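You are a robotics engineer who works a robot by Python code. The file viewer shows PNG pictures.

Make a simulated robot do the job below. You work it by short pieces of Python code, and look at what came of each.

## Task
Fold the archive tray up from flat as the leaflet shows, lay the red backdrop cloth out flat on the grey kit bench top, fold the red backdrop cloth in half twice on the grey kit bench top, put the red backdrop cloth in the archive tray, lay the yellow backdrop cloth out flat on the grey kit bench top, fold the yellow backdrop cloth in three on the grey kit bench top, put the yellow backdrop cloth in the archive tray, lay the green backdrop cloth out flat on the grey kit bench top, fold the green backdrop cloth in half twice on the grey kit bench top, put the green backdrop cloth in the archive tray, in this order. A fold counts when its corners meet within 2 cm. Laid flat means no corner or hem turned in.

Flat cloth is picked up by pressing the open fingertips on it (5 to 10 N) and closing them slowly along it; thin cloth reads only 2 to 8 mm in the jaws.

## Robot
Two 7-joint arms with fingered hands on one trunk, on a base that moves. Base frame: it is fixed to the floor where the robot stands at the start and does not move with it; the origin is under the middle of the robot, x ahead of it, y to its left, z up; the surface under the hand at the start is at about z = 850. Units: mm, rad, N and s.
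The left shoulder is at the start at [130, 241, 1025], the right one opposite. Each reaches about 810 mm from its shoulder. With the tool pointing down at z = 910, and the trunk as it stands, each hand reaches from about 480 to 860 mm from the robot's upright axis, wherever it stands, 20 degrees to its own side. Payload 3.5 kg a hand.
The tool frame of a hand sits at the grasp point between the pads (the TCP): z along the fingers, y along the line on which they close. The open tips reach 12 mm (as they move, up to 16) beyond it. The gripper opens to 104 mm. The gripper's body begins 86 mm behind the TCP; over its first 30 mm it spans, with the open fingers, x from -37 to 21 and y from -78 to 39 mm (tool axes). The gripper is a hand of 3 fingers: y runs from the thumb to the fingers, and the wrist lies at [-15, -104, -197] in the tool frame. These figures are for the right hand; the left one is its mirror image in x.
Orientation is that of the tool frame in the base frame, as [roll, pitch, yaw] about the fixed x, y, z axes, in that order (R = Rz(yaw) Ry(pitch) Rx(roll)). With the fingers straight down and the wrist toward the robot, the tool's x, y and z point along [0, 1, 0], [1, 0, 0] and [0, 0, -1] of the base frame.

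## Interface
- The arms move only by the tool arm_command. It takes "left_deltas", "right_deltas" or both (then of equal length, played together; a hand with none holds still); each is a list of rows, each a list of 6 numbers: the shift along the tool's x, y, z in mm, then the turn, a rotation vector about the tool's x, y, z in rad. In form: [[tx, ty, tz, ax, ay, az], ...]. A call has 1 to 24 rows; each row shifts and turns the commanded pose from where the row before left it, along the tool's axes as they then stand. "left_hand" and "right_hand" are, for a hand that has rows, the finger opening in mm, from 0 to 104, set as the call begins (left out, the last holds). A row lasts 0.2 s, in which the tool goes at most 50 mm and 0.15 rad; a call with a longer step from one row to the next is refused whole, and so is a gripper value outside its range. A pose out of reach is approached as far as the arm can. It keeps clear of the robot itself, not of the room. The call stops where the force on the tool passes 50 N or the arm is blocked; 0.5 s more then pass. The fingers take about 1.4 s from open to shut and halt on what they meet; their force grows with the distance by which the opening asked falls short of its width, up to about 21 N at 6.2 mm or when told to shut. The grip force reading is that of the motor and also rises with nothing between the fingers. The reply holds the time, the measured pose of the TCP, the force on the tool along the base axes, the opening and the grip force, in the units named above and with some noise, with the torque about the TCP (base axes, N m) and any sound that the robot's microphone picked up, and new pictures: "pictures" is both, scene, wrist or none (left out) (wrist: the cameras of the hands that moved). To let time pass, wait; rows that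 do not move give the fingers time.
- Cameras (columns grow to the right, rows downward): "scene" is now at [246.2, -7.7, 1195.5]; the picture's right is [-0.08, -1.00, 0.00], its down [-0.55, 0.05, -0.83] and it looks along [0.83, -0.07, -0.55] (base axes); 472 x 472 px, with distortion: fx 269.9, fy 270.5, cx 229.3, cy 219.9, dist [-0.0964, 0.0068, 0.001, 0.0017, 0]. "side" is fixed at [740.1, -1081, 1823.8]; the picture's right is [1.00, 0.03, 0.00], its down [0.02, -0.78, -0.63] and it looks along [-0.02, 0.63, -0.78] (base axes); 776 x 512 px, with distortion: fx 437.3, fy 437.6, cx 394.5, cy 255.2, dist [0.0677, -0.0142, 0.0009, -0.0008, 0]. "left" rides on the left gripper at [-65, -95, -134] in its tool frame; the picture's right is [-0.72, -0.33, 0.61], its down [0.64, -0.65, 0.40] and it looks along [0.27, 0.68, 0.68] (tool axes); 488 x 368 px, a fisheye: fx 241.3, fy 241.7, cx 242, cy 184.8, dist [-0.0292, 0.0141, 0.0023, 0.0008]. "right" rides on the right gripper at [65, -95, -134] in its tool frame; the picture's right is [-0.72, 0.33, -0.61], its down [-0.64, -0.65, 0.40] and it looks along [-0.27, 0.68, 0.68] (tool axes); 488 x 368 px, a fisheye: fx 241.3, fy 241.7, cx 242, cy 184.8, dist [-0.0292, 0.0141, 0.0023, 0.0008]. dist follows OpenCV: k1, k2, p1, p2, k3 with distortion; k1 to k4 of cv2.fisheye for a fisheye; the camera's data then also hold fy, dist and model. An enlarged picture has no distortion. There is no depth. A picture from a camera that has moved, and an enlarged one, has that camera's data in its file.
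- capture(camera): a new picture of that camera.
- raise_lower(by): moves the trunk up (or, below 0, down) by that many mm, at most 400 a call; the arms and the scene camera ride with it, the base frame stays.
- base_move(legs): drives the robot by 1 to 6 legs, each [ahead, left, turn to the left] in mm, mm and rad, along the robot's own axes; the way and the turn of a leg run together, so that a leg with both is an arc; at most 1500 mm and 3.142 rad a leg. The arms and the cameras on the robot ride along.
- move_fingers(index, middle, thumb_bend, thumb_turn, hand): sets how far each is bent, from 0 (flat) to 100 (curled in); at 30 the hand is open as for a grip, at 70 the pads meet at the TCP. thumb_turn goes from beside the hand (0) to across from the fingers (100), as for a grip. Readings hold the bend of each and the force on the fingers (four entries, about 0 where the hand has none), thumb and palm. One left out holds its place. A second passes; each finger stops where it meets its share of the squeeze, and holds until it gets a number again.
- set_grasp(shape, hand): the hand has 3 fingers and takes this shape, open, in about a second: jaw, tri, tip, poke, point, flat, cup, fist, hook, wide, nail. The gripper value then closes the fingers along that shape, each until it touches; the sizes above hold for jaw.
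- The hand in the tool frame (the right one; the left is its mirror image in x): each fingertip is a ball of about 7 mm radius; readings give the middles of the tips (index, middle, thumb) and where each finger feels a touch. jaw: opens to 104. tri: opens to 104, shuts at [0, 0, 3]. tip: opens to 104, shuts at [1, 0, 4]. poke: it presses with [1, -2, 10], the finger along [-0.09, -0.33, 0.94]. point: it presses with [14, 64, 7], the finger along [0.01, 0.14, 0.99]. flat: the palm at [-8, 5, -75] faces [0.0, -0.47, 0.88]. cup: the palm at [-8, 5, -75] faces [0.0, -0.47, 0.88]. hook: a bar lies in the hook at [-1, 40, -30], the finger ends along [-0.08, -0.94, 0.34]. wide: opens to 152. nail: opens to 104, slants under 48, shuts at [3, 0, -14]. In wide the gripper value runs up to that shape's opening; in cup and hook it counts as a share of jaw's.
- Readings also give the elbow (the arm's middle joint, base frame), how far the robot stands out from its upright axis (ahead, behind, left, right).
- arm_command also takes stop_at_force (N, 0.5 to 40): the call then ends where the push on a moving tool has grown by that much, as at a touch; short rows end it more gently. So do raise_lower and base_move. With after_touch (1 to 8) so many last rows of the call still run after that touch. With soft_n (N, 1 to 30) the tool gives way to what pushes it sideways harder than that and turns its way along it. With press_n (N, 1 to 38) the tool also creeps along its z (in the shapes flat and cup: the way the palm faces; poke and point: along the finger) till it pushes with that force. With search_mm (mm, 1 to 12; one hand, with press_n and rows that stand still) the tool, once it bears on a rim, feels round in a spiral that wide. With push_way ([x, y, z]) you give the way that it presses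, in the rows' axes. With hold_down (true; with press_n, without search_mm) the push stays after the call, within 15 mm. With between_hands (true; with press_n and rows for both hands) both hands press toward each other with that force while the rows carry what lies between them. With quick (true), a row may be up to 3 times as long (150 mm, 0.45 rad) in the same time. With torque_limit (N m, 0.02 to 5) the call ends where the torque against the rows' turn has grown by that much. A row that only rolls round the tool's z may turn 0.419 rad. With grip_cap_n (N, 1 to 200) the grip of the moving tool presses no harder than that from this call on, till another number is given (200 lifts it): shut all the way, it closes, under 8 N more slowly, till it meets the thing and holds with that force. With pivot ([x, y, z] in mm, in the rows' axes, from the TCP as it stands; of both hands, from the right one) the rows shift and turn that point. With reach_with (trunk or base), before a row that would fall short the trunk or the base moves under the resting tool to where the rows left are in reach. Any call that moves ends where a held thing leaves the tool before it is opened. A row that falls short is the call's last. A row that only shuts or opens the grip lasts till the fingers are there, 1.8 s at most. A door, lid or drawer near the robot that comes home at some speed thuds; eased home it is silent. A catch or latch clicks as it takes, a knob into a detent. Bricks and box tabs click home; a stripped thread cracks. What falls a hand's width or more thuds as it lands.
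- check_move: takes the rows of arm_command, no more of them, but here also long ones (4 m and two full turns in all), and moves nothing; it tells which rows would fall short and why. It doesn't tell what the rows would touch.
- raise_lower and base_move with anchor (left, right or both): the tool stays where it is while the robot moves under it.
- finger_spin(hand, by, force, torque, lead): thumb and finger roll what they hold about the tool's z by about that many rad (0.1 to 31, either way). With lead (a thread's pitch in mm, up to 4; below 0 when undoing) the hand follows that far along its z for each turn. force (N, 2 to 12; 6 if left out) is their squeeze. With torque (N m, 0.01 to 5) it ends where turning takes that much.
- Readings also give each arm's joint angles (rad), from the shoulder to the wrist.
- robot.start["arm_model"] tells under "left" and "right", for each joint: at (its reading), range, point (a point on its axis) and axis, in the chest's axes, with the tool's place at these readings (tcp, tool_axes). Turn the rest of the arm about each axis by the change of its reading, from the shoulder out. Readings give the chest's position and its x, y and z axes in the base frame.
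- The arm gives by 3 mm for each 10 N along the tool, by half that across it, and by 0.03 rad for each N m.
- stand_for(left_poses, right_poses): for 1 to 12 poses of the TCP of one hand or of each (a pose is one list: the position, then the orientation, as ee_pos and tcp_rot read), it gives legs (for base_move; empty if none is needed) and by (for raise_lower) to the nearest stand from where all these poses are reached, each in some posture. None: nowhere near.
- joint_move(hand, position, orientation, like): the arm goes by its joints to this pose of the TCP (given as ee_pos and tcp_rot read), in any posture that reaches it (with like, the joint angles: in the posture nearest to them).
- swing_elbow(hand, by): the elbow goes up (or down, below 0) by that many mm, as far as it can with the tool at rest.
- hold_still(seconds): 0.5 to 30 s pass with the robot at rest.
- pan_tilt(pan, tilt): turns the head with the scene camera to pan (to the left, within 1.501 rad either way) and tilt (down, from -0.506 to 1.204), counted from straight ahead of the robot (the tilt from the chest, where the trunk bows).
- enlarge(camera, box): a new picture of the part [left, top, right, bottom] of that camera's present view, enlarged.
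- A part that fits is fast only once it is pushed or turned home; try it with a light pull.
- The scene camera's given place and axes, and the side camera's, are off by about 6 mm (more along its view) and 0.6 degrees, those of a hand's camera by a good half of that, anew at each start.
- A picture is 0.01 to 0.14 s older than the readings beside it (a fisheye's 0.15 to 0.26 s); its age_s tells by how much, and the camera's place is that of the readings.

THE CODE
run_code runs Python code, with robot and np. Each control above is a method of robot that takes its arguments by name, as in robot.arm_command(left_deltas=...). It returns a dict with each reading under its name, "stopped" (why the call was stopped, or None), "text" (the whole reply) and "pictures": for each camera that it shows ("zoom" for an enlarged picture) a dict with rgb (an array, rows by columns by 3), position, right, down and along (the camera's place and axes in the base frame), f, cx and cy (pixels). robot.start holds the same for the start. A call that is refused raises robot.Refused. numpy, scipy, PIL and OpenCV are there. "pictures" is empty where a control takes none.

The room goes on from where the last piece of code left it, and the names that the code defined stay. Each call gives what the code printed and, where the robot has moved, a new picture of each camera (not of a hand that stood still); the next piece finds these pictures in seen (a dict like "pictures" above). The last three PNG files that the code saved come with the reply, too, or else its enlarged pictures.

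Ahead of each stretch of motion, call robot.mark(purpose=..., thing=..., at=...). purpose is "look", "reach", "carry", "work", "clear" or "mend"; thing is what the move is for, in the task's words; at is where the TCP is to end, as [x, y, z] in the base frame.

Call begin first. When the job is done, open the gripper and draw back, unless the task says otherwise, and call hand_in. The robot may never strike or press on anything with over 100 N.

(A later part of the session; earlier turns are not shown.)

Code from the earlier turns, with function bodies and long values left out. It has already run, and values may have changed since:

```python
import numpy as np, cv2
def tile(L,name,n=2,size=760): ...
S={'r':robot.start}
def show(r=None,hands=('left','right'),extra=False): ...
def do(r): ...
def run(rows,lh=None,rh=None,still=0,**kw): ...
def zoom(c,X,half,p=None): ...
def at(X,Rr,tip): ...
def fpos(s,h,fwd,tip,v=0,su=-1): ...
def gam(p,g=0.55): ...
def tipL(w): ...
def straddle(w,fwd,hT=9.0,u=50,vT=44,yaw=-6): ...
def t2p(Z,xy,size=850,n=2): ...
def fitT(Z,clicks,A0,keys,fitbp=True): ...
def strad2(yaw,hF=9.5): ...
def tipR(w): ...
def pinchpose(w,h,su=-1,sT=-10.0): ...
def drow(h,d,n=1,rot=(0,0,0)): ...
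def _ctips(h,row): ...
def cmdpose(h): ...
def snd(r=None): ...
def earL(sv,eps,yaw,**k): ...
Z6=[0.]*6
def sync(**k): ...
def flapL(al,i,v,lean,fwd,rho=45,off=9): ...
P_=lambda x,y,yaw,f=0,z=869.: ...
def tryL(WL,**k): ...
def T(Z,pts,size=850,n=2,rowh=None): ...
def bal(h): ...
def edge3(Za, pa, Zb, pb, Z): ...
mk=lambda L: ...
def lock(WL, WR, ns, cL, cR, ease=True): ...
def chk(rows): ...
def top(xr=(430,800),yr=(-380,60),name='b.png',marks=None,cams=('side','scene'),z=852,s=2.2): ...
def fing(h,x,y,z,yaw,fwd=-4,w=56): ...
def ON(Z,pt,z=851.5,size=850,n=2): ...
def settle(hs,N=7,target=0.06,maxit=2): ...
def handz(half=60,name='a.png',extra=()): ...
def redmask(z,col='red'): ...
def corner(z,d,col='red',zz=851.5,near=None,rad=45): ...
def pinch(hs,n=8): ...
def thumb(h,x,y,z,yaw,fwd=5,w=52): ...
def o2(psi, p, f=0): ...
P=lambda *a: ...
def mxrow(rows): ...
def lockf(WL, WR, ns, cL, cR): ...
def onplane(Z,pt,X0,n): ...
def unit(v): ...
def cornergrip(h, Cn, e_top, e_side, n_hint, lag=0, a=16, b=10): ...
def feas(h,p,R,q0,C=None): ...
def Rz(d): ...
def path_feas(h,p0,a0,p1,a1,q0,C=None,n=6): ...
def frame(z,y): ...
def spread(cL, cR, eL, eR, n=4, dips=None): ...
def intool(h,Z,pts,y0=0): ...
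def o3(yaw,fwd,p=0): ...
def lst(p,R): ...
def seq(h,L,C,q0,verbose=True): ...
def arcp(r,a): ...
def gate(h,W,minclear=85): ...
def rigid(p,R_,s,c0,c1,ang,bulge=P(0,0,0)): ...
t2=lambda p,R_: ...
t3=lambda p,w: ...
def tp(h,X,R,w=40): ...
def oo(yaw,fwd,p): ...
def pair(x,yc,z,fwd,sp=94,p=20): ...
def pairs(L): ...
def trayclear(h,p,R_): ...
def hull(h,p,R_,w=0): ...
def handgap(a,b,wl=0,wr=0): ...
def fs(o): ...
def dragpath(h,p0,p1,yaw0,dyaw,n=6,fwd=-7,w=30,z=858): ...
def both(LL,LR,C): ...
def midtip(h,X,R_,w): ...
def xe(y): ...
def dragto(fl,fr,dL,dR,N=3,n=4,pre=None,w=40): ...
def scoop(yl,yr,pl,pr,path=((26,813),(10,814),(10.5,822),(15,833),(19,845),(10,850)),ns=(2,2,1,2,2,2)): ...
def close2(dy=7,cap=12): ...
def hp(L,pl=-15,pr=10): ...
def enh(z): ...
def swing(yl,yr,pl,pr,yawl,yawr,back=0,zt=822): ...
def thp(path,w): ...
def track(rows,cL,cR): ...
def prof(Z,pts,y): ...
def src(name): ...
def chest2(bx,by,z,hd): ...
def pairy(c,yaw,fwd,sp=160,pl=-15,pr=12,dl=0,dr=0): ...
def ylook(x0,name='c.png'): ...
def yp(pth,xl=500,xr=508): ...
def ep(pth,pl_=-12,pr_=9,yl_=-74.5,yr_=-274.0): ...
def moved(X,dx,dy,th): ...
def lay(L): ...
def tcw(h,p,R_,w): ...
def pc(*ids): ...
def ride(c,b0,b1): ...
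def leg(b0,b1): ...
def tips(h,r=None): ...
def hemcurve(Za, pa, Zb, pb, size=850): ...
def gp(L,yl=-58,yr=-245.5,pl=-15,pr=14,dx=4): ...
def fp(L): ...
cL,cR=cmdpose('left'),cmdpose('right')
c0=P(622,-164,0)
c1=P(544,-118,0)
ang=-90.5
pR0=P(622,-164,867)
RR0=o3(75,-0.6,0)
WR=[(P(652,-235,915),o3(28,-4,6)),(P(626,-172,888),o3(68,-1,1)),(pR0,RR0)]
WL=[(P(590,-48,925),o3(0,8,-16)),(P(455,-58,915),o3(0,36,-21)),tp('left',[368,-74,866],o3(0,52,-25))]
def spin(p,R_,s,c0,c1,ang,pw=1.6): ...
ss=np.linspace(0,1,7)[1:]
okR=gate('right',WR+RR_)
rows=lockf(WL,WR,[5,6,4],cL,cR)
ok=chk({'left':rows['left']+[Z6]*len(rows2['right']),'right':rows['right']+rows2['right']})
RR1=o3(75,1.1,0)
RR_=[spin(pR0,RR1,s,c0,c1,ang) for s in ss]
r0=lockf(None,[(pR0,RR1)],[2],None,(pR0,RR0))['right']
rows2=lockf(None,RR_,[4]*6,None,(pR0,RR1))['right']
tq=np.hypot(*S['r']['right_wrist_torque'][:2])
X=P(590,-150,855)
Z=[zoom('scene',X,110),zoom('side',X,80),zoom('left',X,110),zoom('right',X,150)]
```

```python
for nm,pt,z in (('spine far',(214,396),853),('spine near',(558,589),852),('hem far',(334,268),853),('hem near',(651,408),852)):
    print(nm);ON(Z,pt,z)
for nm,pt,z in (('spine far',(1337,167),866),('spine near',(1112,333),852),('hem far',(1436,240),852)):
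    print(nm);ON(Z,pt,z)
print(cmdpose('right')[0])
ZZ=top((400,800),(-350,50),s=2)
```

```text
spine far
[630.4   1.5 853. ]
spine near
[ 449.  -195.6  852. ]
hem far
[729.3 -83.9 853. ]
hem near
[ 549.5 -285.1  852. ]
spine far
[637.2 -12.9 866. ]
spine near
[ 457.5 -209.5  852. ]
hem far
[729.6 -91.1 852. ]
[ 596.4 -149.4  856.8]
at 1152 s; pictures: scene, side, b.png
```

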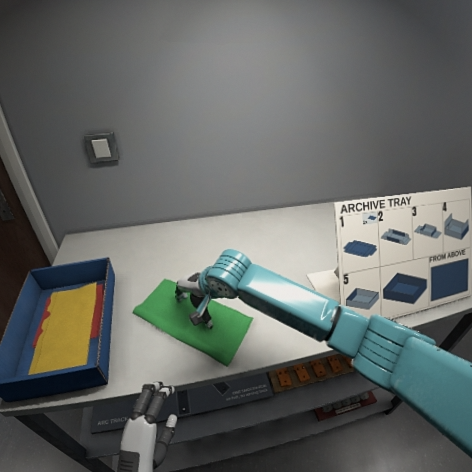

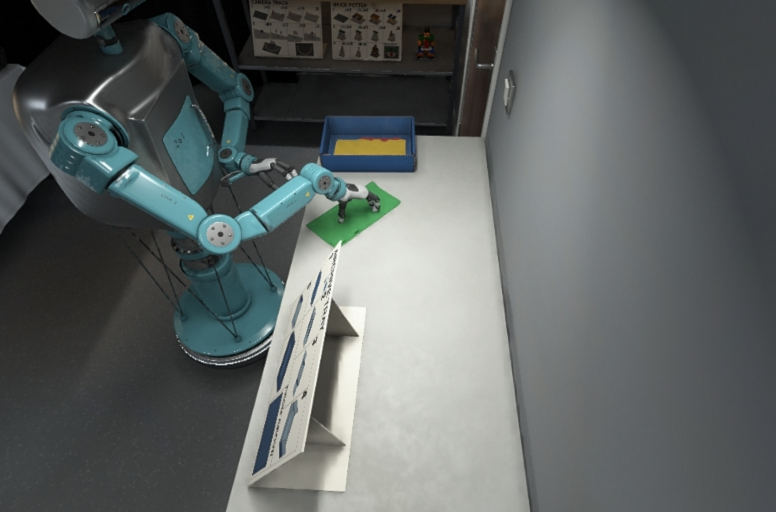

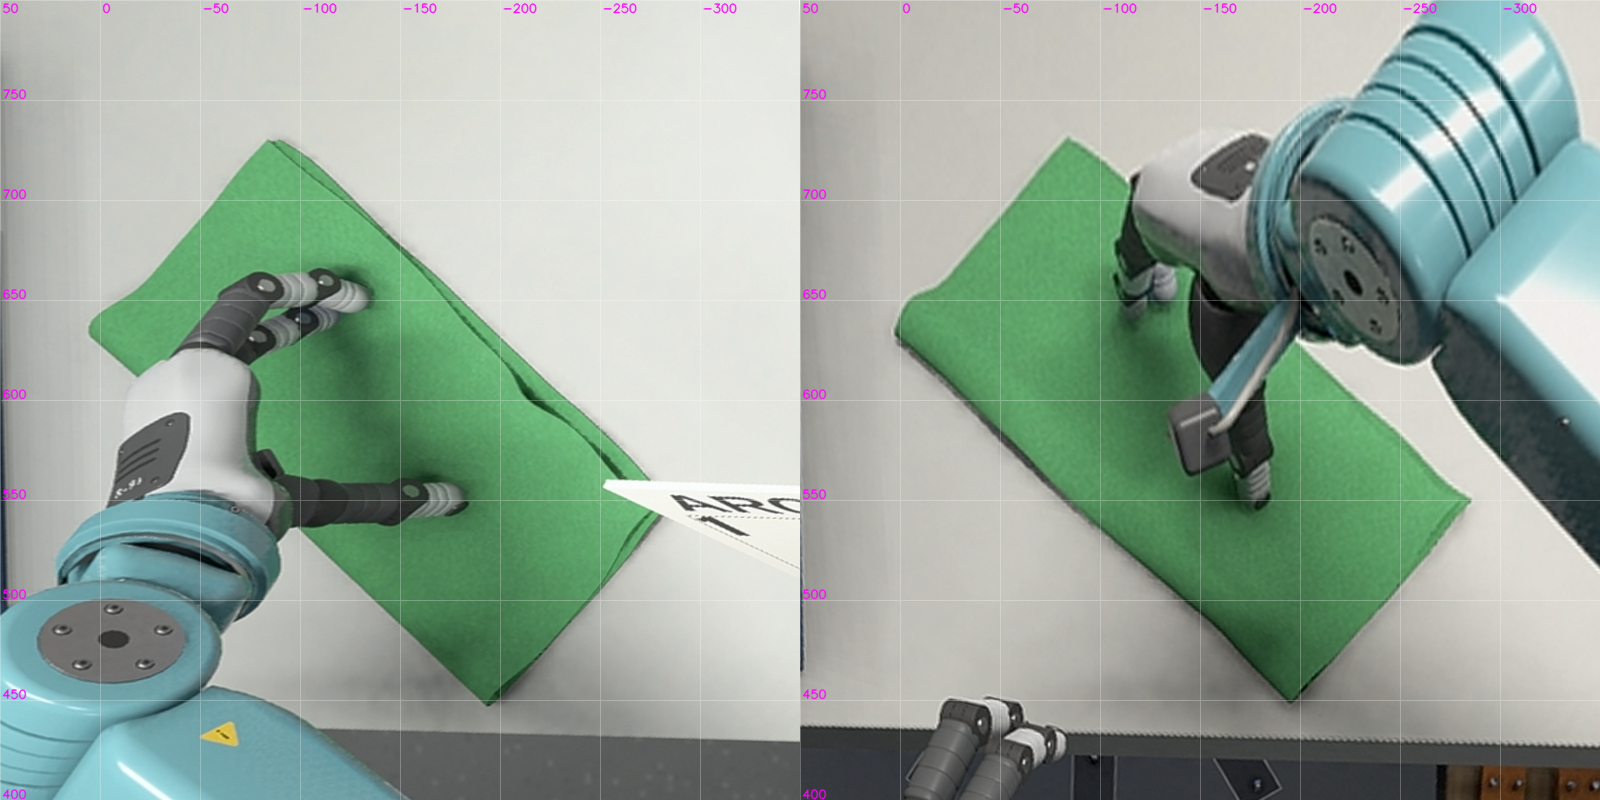

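```python
cR=cmdpose('right');yaw0=75+ang*0.5
pa=cR[0].copy();d0=P(pa[0],pa[1],0);d1=P(539,-124.5,0);a2=-51.5
Ra=o3(yaw0,1.1,0);Rb=o3(yaw0,0.5,0)
RR_=[spin(pa,Rb,s,d0,d1,a2,1.0) for s in (0.25,0.5,0.75,1)]
rows=lockf(None,RR_,[4]*4,None,(pa,Ra))
if gate('right',RR_) and chk(rows):
    run(rows,still=1,press_n=8,hold_down=True);show(S['r'],extra=True);print(S['r']['right_wrist_torque'])
X=P(520,-110,855)
Z=[zoom('scene',X,120),zoom('side',X,70),zoom('left',P(420,-110,850),130),zoom('right',P(450,-110,850),150)]
tile([gam(z,0.7) for z in Z],'a.png',2,850)
ZZ=top((380,730),(-300,50),s=2.4)
```

```text
right [(0.0, 0.0, 0.62, 2.0, 231.0), (0.0, 0.0, 0.56, 2.0, 247.0), (0.0, 0.0, 0.48, 2.0, 262.0), (0.0, 0.0, 0.35, 6.0, 279.0)]
16 rows [(np.float64(3.9), np.float64(0.056))] every row is in reach
right fingertips at the last pose, as now bent (base frame): [[592.0, -139.0, 853.0], [585.0, -153.0, 853.0], [489.0, -104.0, 853.0]]
t 1155.2 stopped: None base [30.6, -109.5, 0.001]
  left [383.8 -71.9 888.7] z [ 0.7 -0.4 -0.6] y [0.6 0.  0.8] F [-0.8, -0.3, -0.3] w 40.8 g 0.1 ff [0.0, 0.0, 0.0, 0.0, 0.0, 0.0]
    q [0.386, 0.649, -1.562, 2.005, -1.395, -1.171, 2.068] elbow [157.1, 290.3, 993.8] tips [[401.3, -79.0, 909.3], [407.3, -63.1, 904.6], [368.4, -73.4, 864.8]]
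  right [ 540.9 -123.   862.4] z [ 0.  0. -1.] y [ 0.9 -0.4  0. ] F [2.8, -0.3, 8.5] w 93.4 g 0.1 ff [0.0, 0.0, 0.0, 0.1, 0.0, 0.0]
    q [0.723, -0.017, -0.941, 1.47, -0.145, -1.658, 1.244] elbow [273.4, -320.5, 1005.3] tips [[593.6, -136.8, 859.5], [587.5, -153.1, 859.3], [489.1, -103.0, 858.8]]
   right_still pressing with : 8
   right joints allow a turn about the tool's z of : [0.698, -2.443]
   stops so far : 2, the hardest at 67 N
[-0.09, -0.09, 0.13]
at 1155 s; pictures: scene, right, side, a.png, b.png
```

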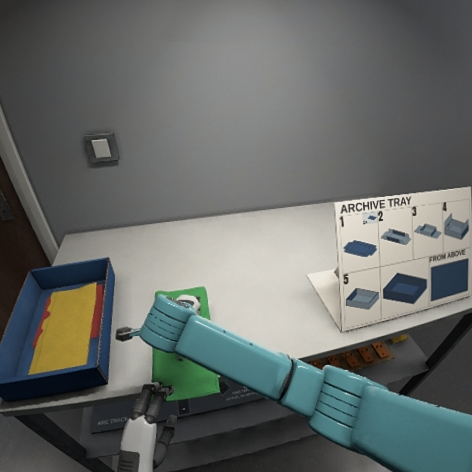

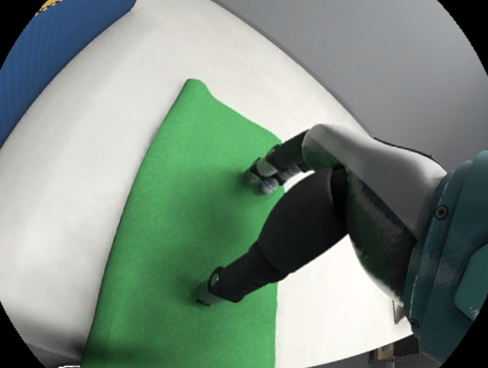

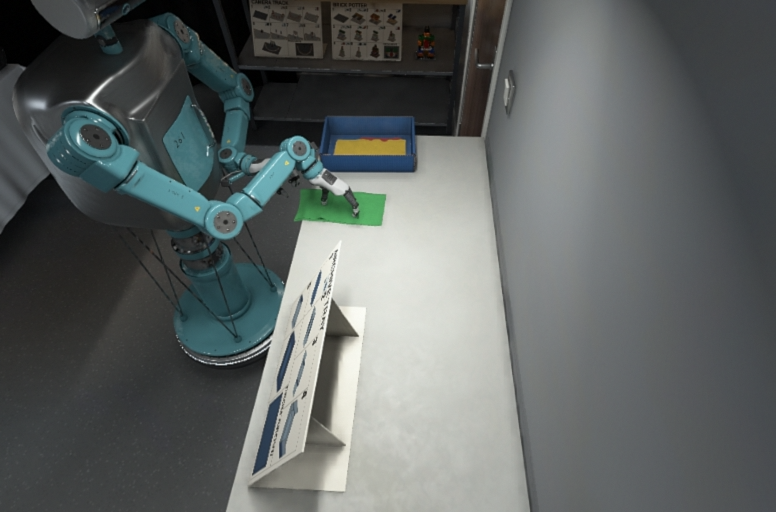

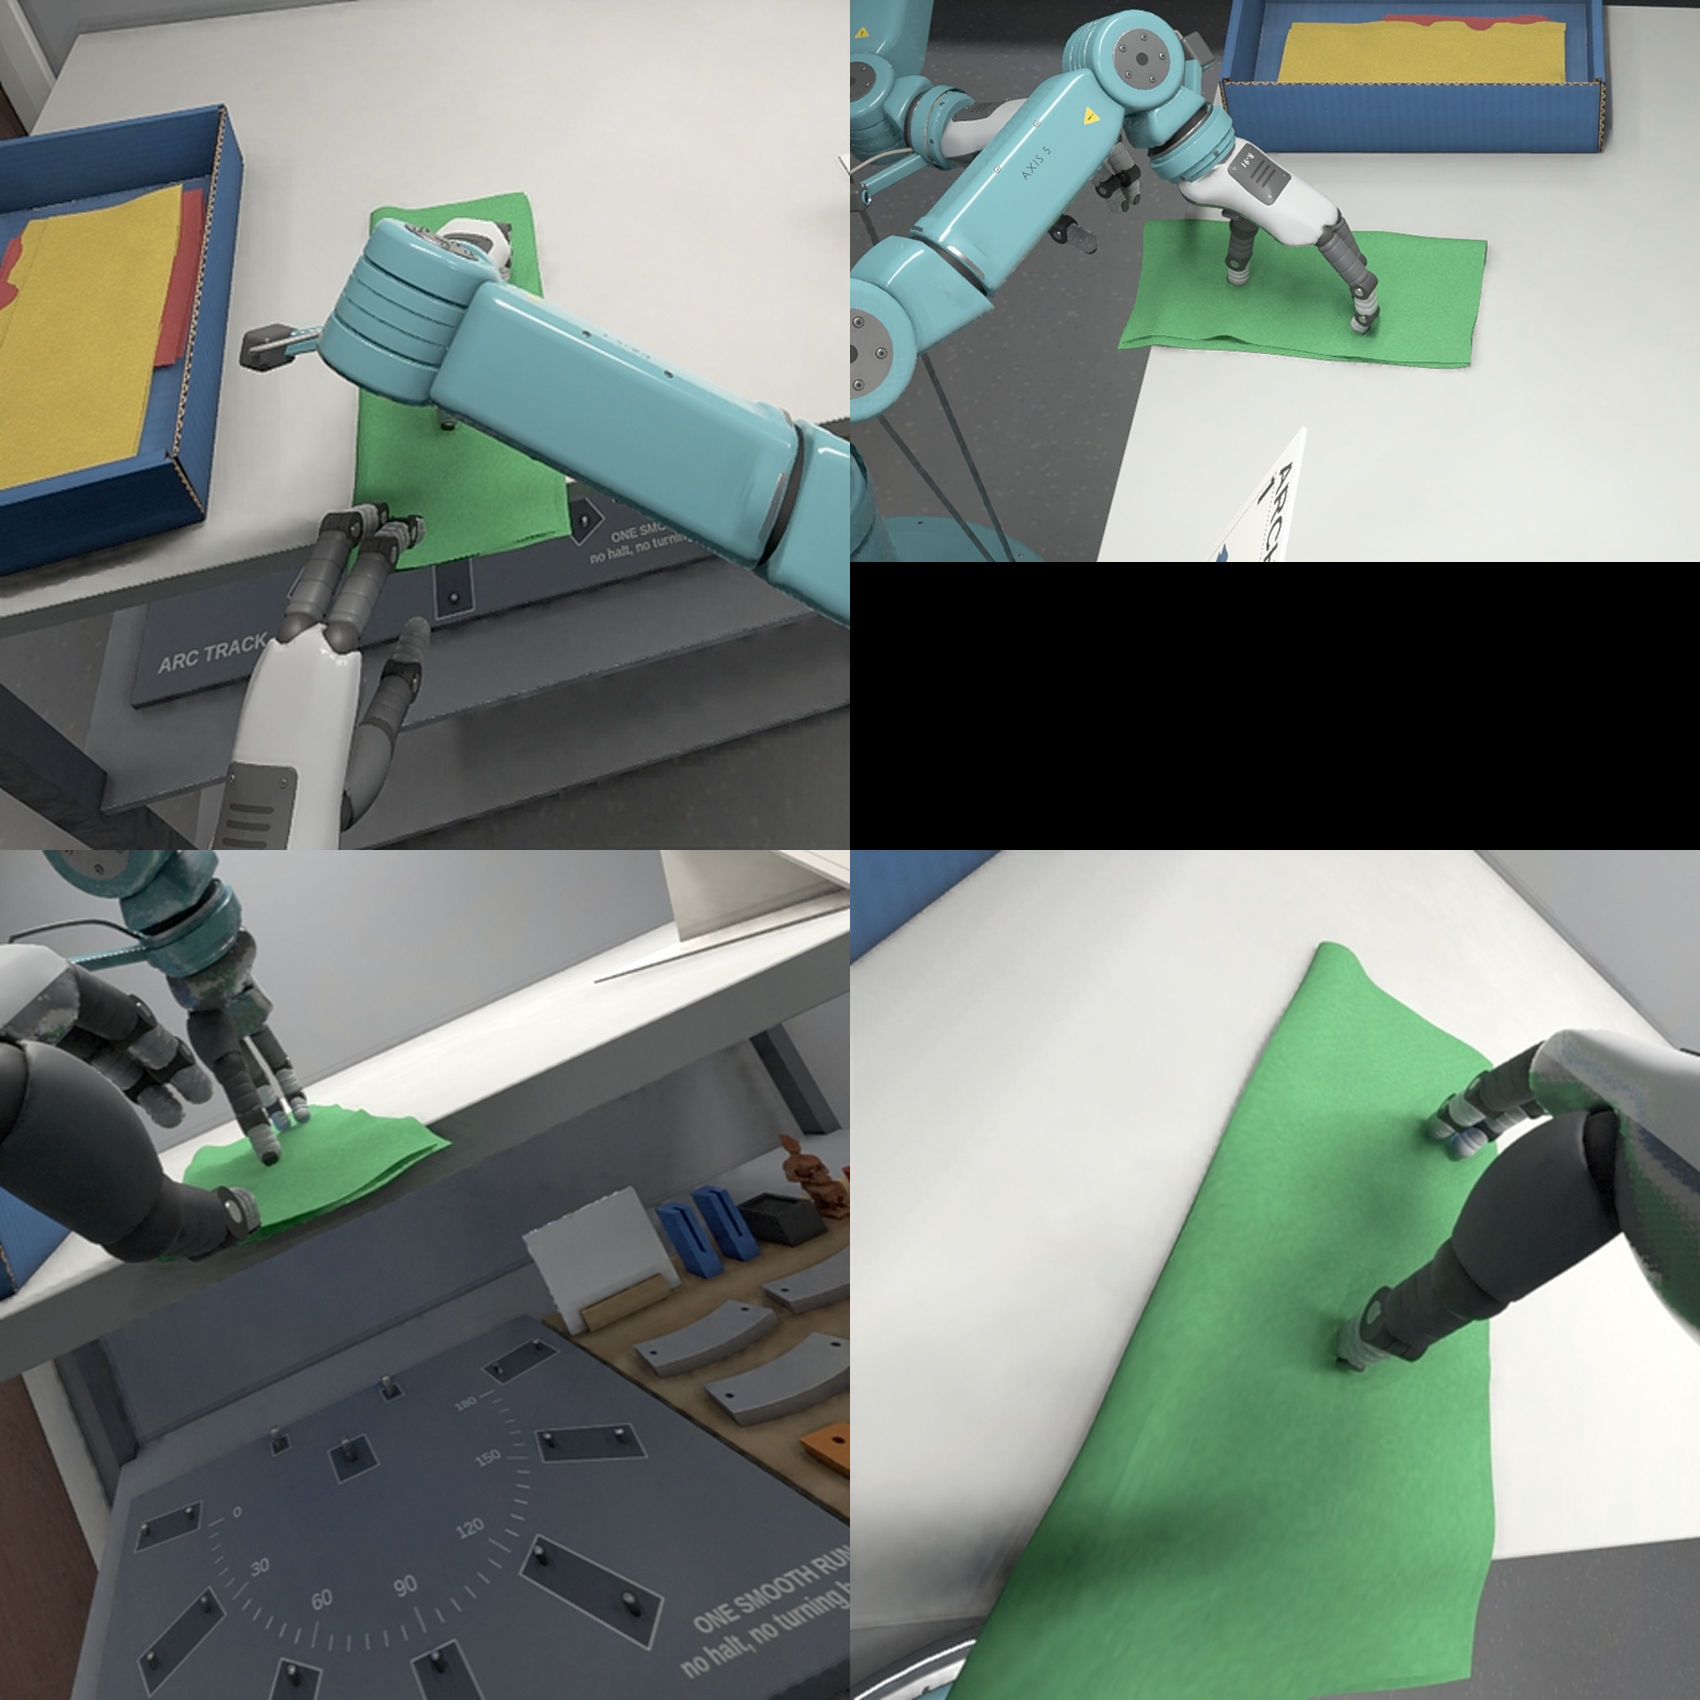

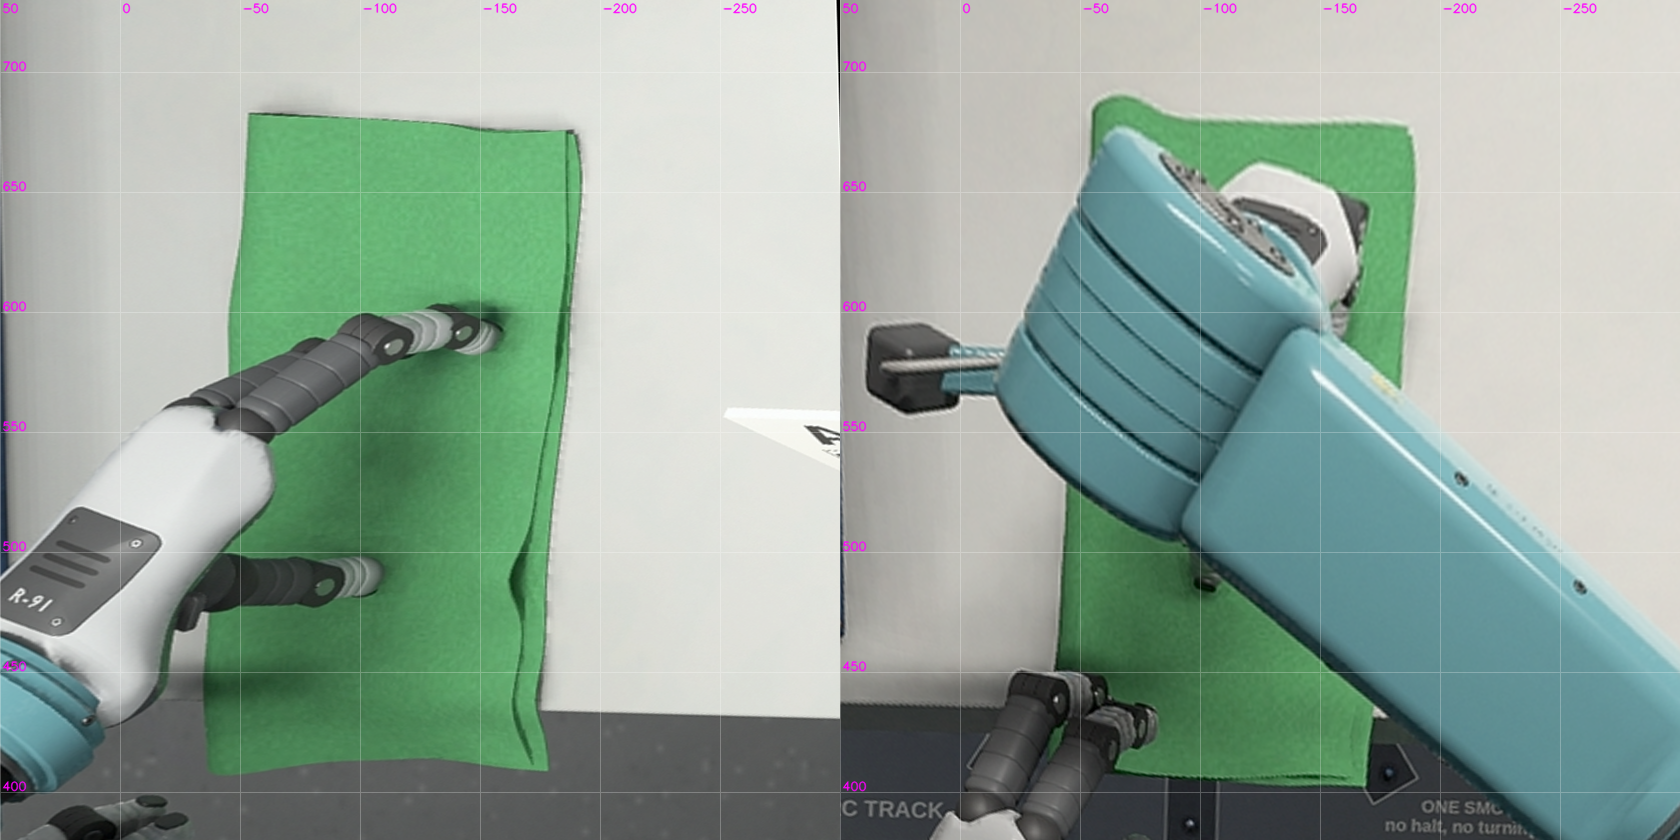

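```python
X=P(412,-165,846)
Z1=[zoom('side',X,14),zoom('scene',X,20),zoom('left',X,30),zoom('right',X,40)]
tile([gam(z,0.55) for z in Z1],'a.png',2,850)
X=P(412,-60,850)
Z2=[zoom('side',X,16),zoom('scene',X,26),zoom('left',X,44),zoom('right',X,50)]
tile([gam(z,0.55) for z in Z2],'b.png',2,850)
src('tp');src('oo');src('edge3');src('hemcurve')
```

```text
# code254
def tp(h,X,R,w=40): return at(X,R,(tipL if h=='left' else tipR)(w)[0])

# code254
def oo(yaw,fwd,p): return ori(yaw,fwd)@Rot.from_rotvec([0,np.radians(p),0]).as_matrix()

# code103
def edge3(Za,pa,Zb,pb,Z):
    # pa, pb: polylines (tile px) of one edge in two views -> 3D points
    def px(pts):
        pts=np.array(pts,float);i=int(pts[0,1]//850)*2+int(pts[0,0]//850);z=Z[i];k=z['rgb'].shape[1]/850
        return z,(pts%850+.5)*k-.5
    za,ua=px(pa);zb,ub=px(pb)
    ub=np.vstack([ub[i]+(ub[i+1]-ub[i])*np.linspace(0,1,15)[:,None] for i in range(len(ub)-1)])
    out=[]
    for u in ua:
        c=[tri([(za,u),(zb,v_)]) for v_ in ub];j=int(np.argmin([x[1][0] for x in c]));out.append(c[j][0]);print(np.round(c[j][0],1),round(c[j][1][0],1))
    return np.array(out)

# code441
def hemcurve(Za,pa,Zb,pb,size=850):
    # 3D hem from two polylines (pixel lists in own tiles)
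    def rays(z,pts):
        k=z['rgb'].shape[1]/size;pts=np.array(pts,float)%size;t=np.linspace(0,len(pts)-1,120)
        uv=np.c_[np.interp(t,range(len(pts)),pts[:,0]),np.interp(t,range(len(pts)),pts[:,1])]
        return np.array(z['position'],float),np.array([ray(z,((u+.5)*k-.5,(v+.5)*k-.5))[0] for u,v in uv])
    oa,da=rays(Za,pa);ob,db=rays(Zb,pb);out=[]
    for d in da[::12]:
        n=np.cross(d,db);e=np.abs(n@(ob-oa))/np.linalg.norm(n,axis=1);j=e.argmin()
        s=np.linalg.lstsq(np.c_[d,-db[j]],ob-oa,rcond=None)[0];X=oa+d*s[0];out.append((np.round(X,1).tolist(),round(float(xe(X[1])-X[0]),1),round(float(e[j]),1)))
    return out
at 1155 s; pictures: a.png, b.png
```

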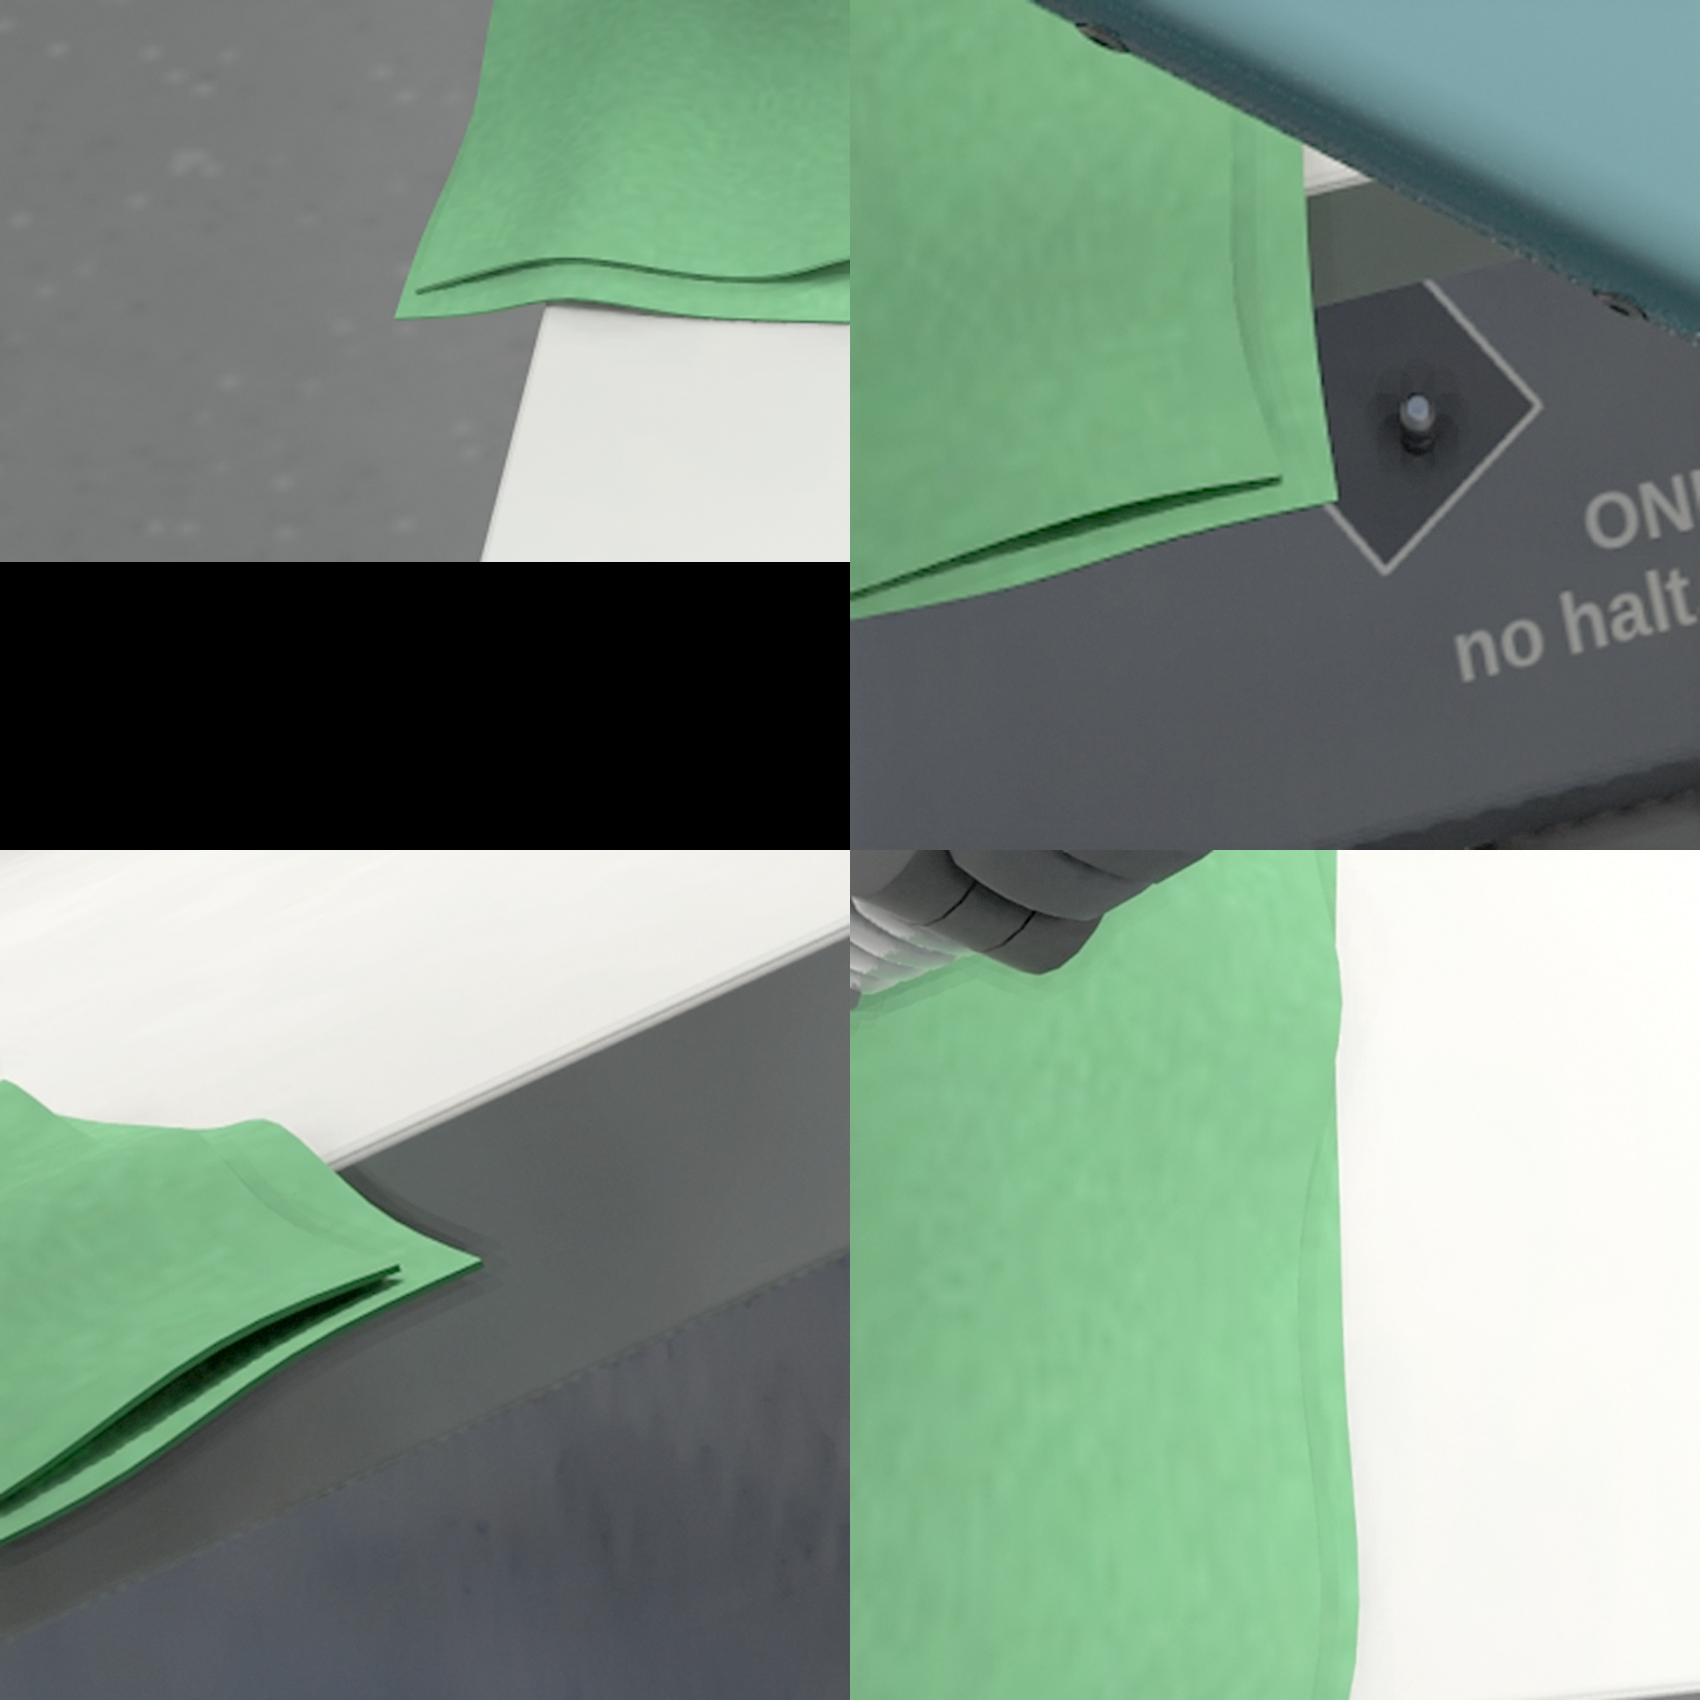

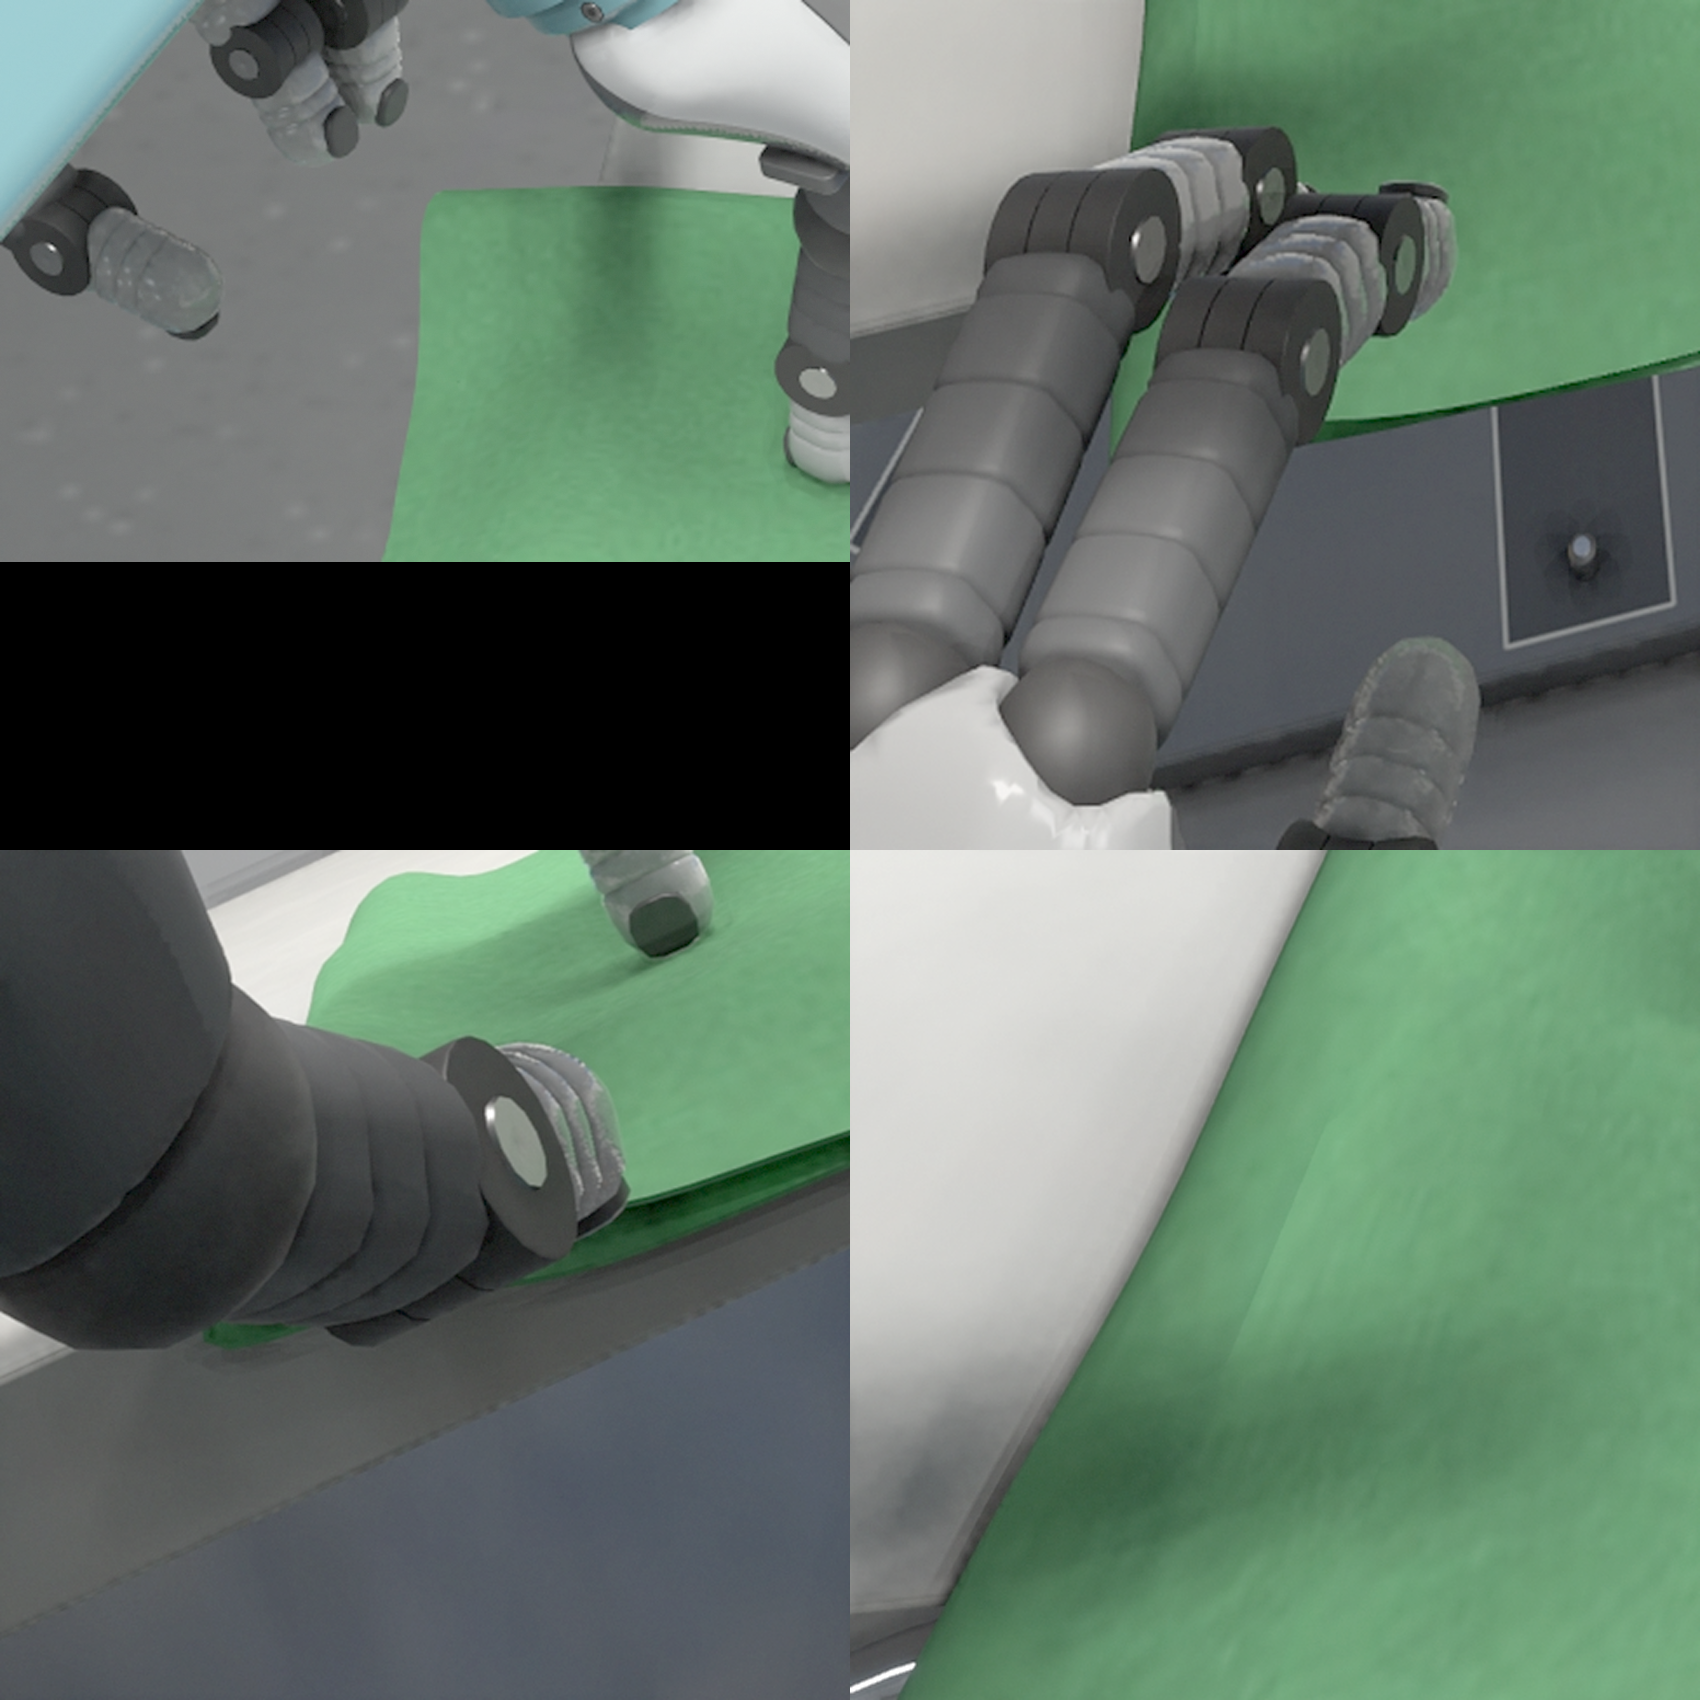

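```python
lo=T(Z1,[(395,318),(1338,499),(483,1263)]);up=T(Z1,[(416,291),(1281,480),(400,1268)])
print(np.round(up-lo,1),xe(lo[1])-lo[0])
print(hemcurve(Z1[1],[(1338,499),(1170,540),(1000,588),(852,618)],Z1[2],[(483,1263),(300,1350),(150,1460),(2,1542)]))
print(hemcurve(Z2[1],[(1698,366),(1600,387),(1500,405),(1400,428),(1325,442)],Z2[2],[(848,1165),(700,1232),(600,1270),(520,1284),(300,1326),(225,1346)]))
sp_=T(Z2,[(1112,452),(208,1340)])
ON(Z2,(430,197),864)
```

```text
[ 406.3 -169.5  842.9] [0.5 0.4 0.8] [[409.1, -177.6], [402.7, -169.1], [380.7, -157.0]]
[ 409.  -164.3  844.4] [0.6 0.6 0.9] [[411.6, -171.3], [405.8, -163.9], [388.1, -154.7]]
[2.8 5.2 1.4] 26.084032378042423
[([405.7, -169.6, 843.4], 26.6, 1.0), ([405.8, -164.4, 843.6], 26.7, 0.0), ([406.0, -159.2, 843.5], 26.6, 0.2), ([406.2, -154.0, 843.4], 26.6, 0.0), ([406.5, -148.8, 842.6], 26.4, 0.1), ([406.9, -143.6, 841.5], 26.1, 0.1), ([407.4, -138.4, 840.4], 25.8, 0.0), ([407.7, -133.5, 839.9], 25.7, 0.1), ([408.1, -129.0, 839.5], 25.3, 0.1), ([408.6, -124.5, 839.0], 25.0, 0.1)]
[([409.6, -112.9, 837.6], 24.3, 9.7), ([409.6, -107.5, 838.4], 24.5, 4.3), ([409.6, -102.1, 839.1], 24.6, 0.3), ([410.0, -96.7, 839.0], 24.3, 0.1), ([410.5, -91.3, 838.9], 23.9, 0.1), ([411.0, -85.8, 838.9], 23.6, 0.1), ([411.1, -80.4, 839.3], 23.7, 0.2), ([411.1, -75.1, 839.6], 23.8, 0.0), ([410.9, -70.6, 840.9], 24.1, 0.1), ([410.8, -66.7, 842.0], 24.4, 0.2)]
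[413.8 -35.6 849.2] [0.8 0.8] [[413.2, -36.6], [407.0, -36.1]]
[412.  -51.5 864. ]
at 1155 s; pictures: none, as the robot has not moved
```

```python
cL,cR=cmdpose('left'),cmdpose('right')
yl,yr,pp=-75,-154,29
print([handgap((P(420,yl,860),o3(0,f,-pp)),(P(418,yr,860),o3(0,f,pp)),0,0) for f in (59,20,-19)])
up0=(cR[0]+P(0,0,22),cR[1])
WR=[(P(505,-138,903),o3(-17,10,7)),tp('right',[392,-152,884],o3(-6,34,20)),tp('right',[xe(yr)-58,yr,848],o3(0,55,27)),tp('right',[xe(yr)-44,yr,823],o3(0,59,pp))]
WL=[cL,(cL[0]+P(0,0,-6),o3(0,54,-26)),tp('left',[xe(yl)-58,yl,843],o3(0,58,-28)),tp('left',[xe(yl)-44,yl,823],o3(0,59,-pp))]
print([handgap(a,b,40,50) for a,b in zip(WL,WR)])
rows=lockf(WL,WR,[3,5,4,3],cL,up0)
r0=lockf(None,[up0],[2],None,cR)
okL=gate('left',WL)
if gate('right',WR) and chk({'left':[Z6]*2+rows['left'],'right':r0['right']+rows['right']}) and min(handgap(a,b,40,50)[0] for a,b in zip(WL,WR))>12:
    robot.mark(purpose='reach',thing='green backdrop cloth',at=[422,yr,868])
    run(r0)
    run(rows,rh=40);show(S['r'],extra=True)
    X=P(415,-110,845)
    Z=[zoom('side',X,26),zoom('scene',X,50),zoom('left',P(412,-90,845),80),zoom('right',P(410,-135,845),80)]
    tile([gam(z,0.55) for z in Z],'a.png',2,850)
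```

```text
[(48.7, 1, 1), (48.7, 1, 1), (48.7, 1, 1)]
[(47.0, 9, 15), (59.5, 1, 0), (48.4, 15, 15), (50.8, 1, 1)]
left [(0.0, 0.0, 0.5, 4.0, 409.0), (0.0, 0.0, 0.56, 4.0, 408.0), (0.0, 0.0, 0.69, 4.0, 406.0), (0.0, 0.0, 0.61, 7.0, 404.0)]
right [(0.0, 0.0, 0.32, 6.0, 269.0), (0.0, 0.0, 0.3, 4.0, 316.0), (0.0, 0.0, 0.61, 4.0, 306.0), (0.0, 0.0, 0.6, 7.0, 290.0)]
17 rows [(np.float64(9.3), np.float64(0.023)), (np.float64(22.1), np.float64(0.126))] every row is in reach
left fingertips at the last pose, as now bent (base frame): [[417.0, -81.0, 870.0], [424.0, -66.0, 866.0], [390.0, -75.0, 822.0]]
right fingertips at the last pose, as now bent (base frame): [[428.0, -147.0, 894.0], [436.0, -163.0, 890.0], [374.0, -154.0, 799.0]]
t 1159.7 stopped: None base [30.6, -109.5, 0.001]
  left [403.7 -72.5 847.4] z [ 0.8 -0.5 -0.5] y [0.5 0.  0.9] F [-0.9, 0.3, 0.2] w 40.8 g 0.0 ff [0.0, 0.0, 0.1, 0.0, 0.0, 0.0]
    q [0.417, 0.578, -1.593, 1.691, -1.621, -1.176, 2.391] elbow [165.9, 271.2, 987.3] tips [[418.4, -79.6, 870.1], [425.7, -64.3, 865.5], [391.0, -74.2, 822.0]]
  right [ 399.2 -154.5  847. ] z [ 0.8  0.5 -0.5] y [0.5 0.  0.8] F [-1.1, -0.3, -0.1] w 39.5 g 0.1 ff [0.1, 0.1, 0.1, 0.0, 0.0, 0.0]
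    q [0.3, 0.604, -1.443, 1.71, -1.721, -1.075, 2.417] elbow [140.1, -497.8, 983.0] tips [[414.2, -147.0, 869.6], [420.4, -162.2, 865.9], [386.1, -153.0, 822.0]]
   left joints allow a turn about the tool's z of : [4.887, -2.793]
   right joints allow a turn about the tool's z of : [2.793, -4.887]
   stops so far : 2, the hardest at 67 N
at 1160 s; pictures: scene, right, left, side, a.png
```

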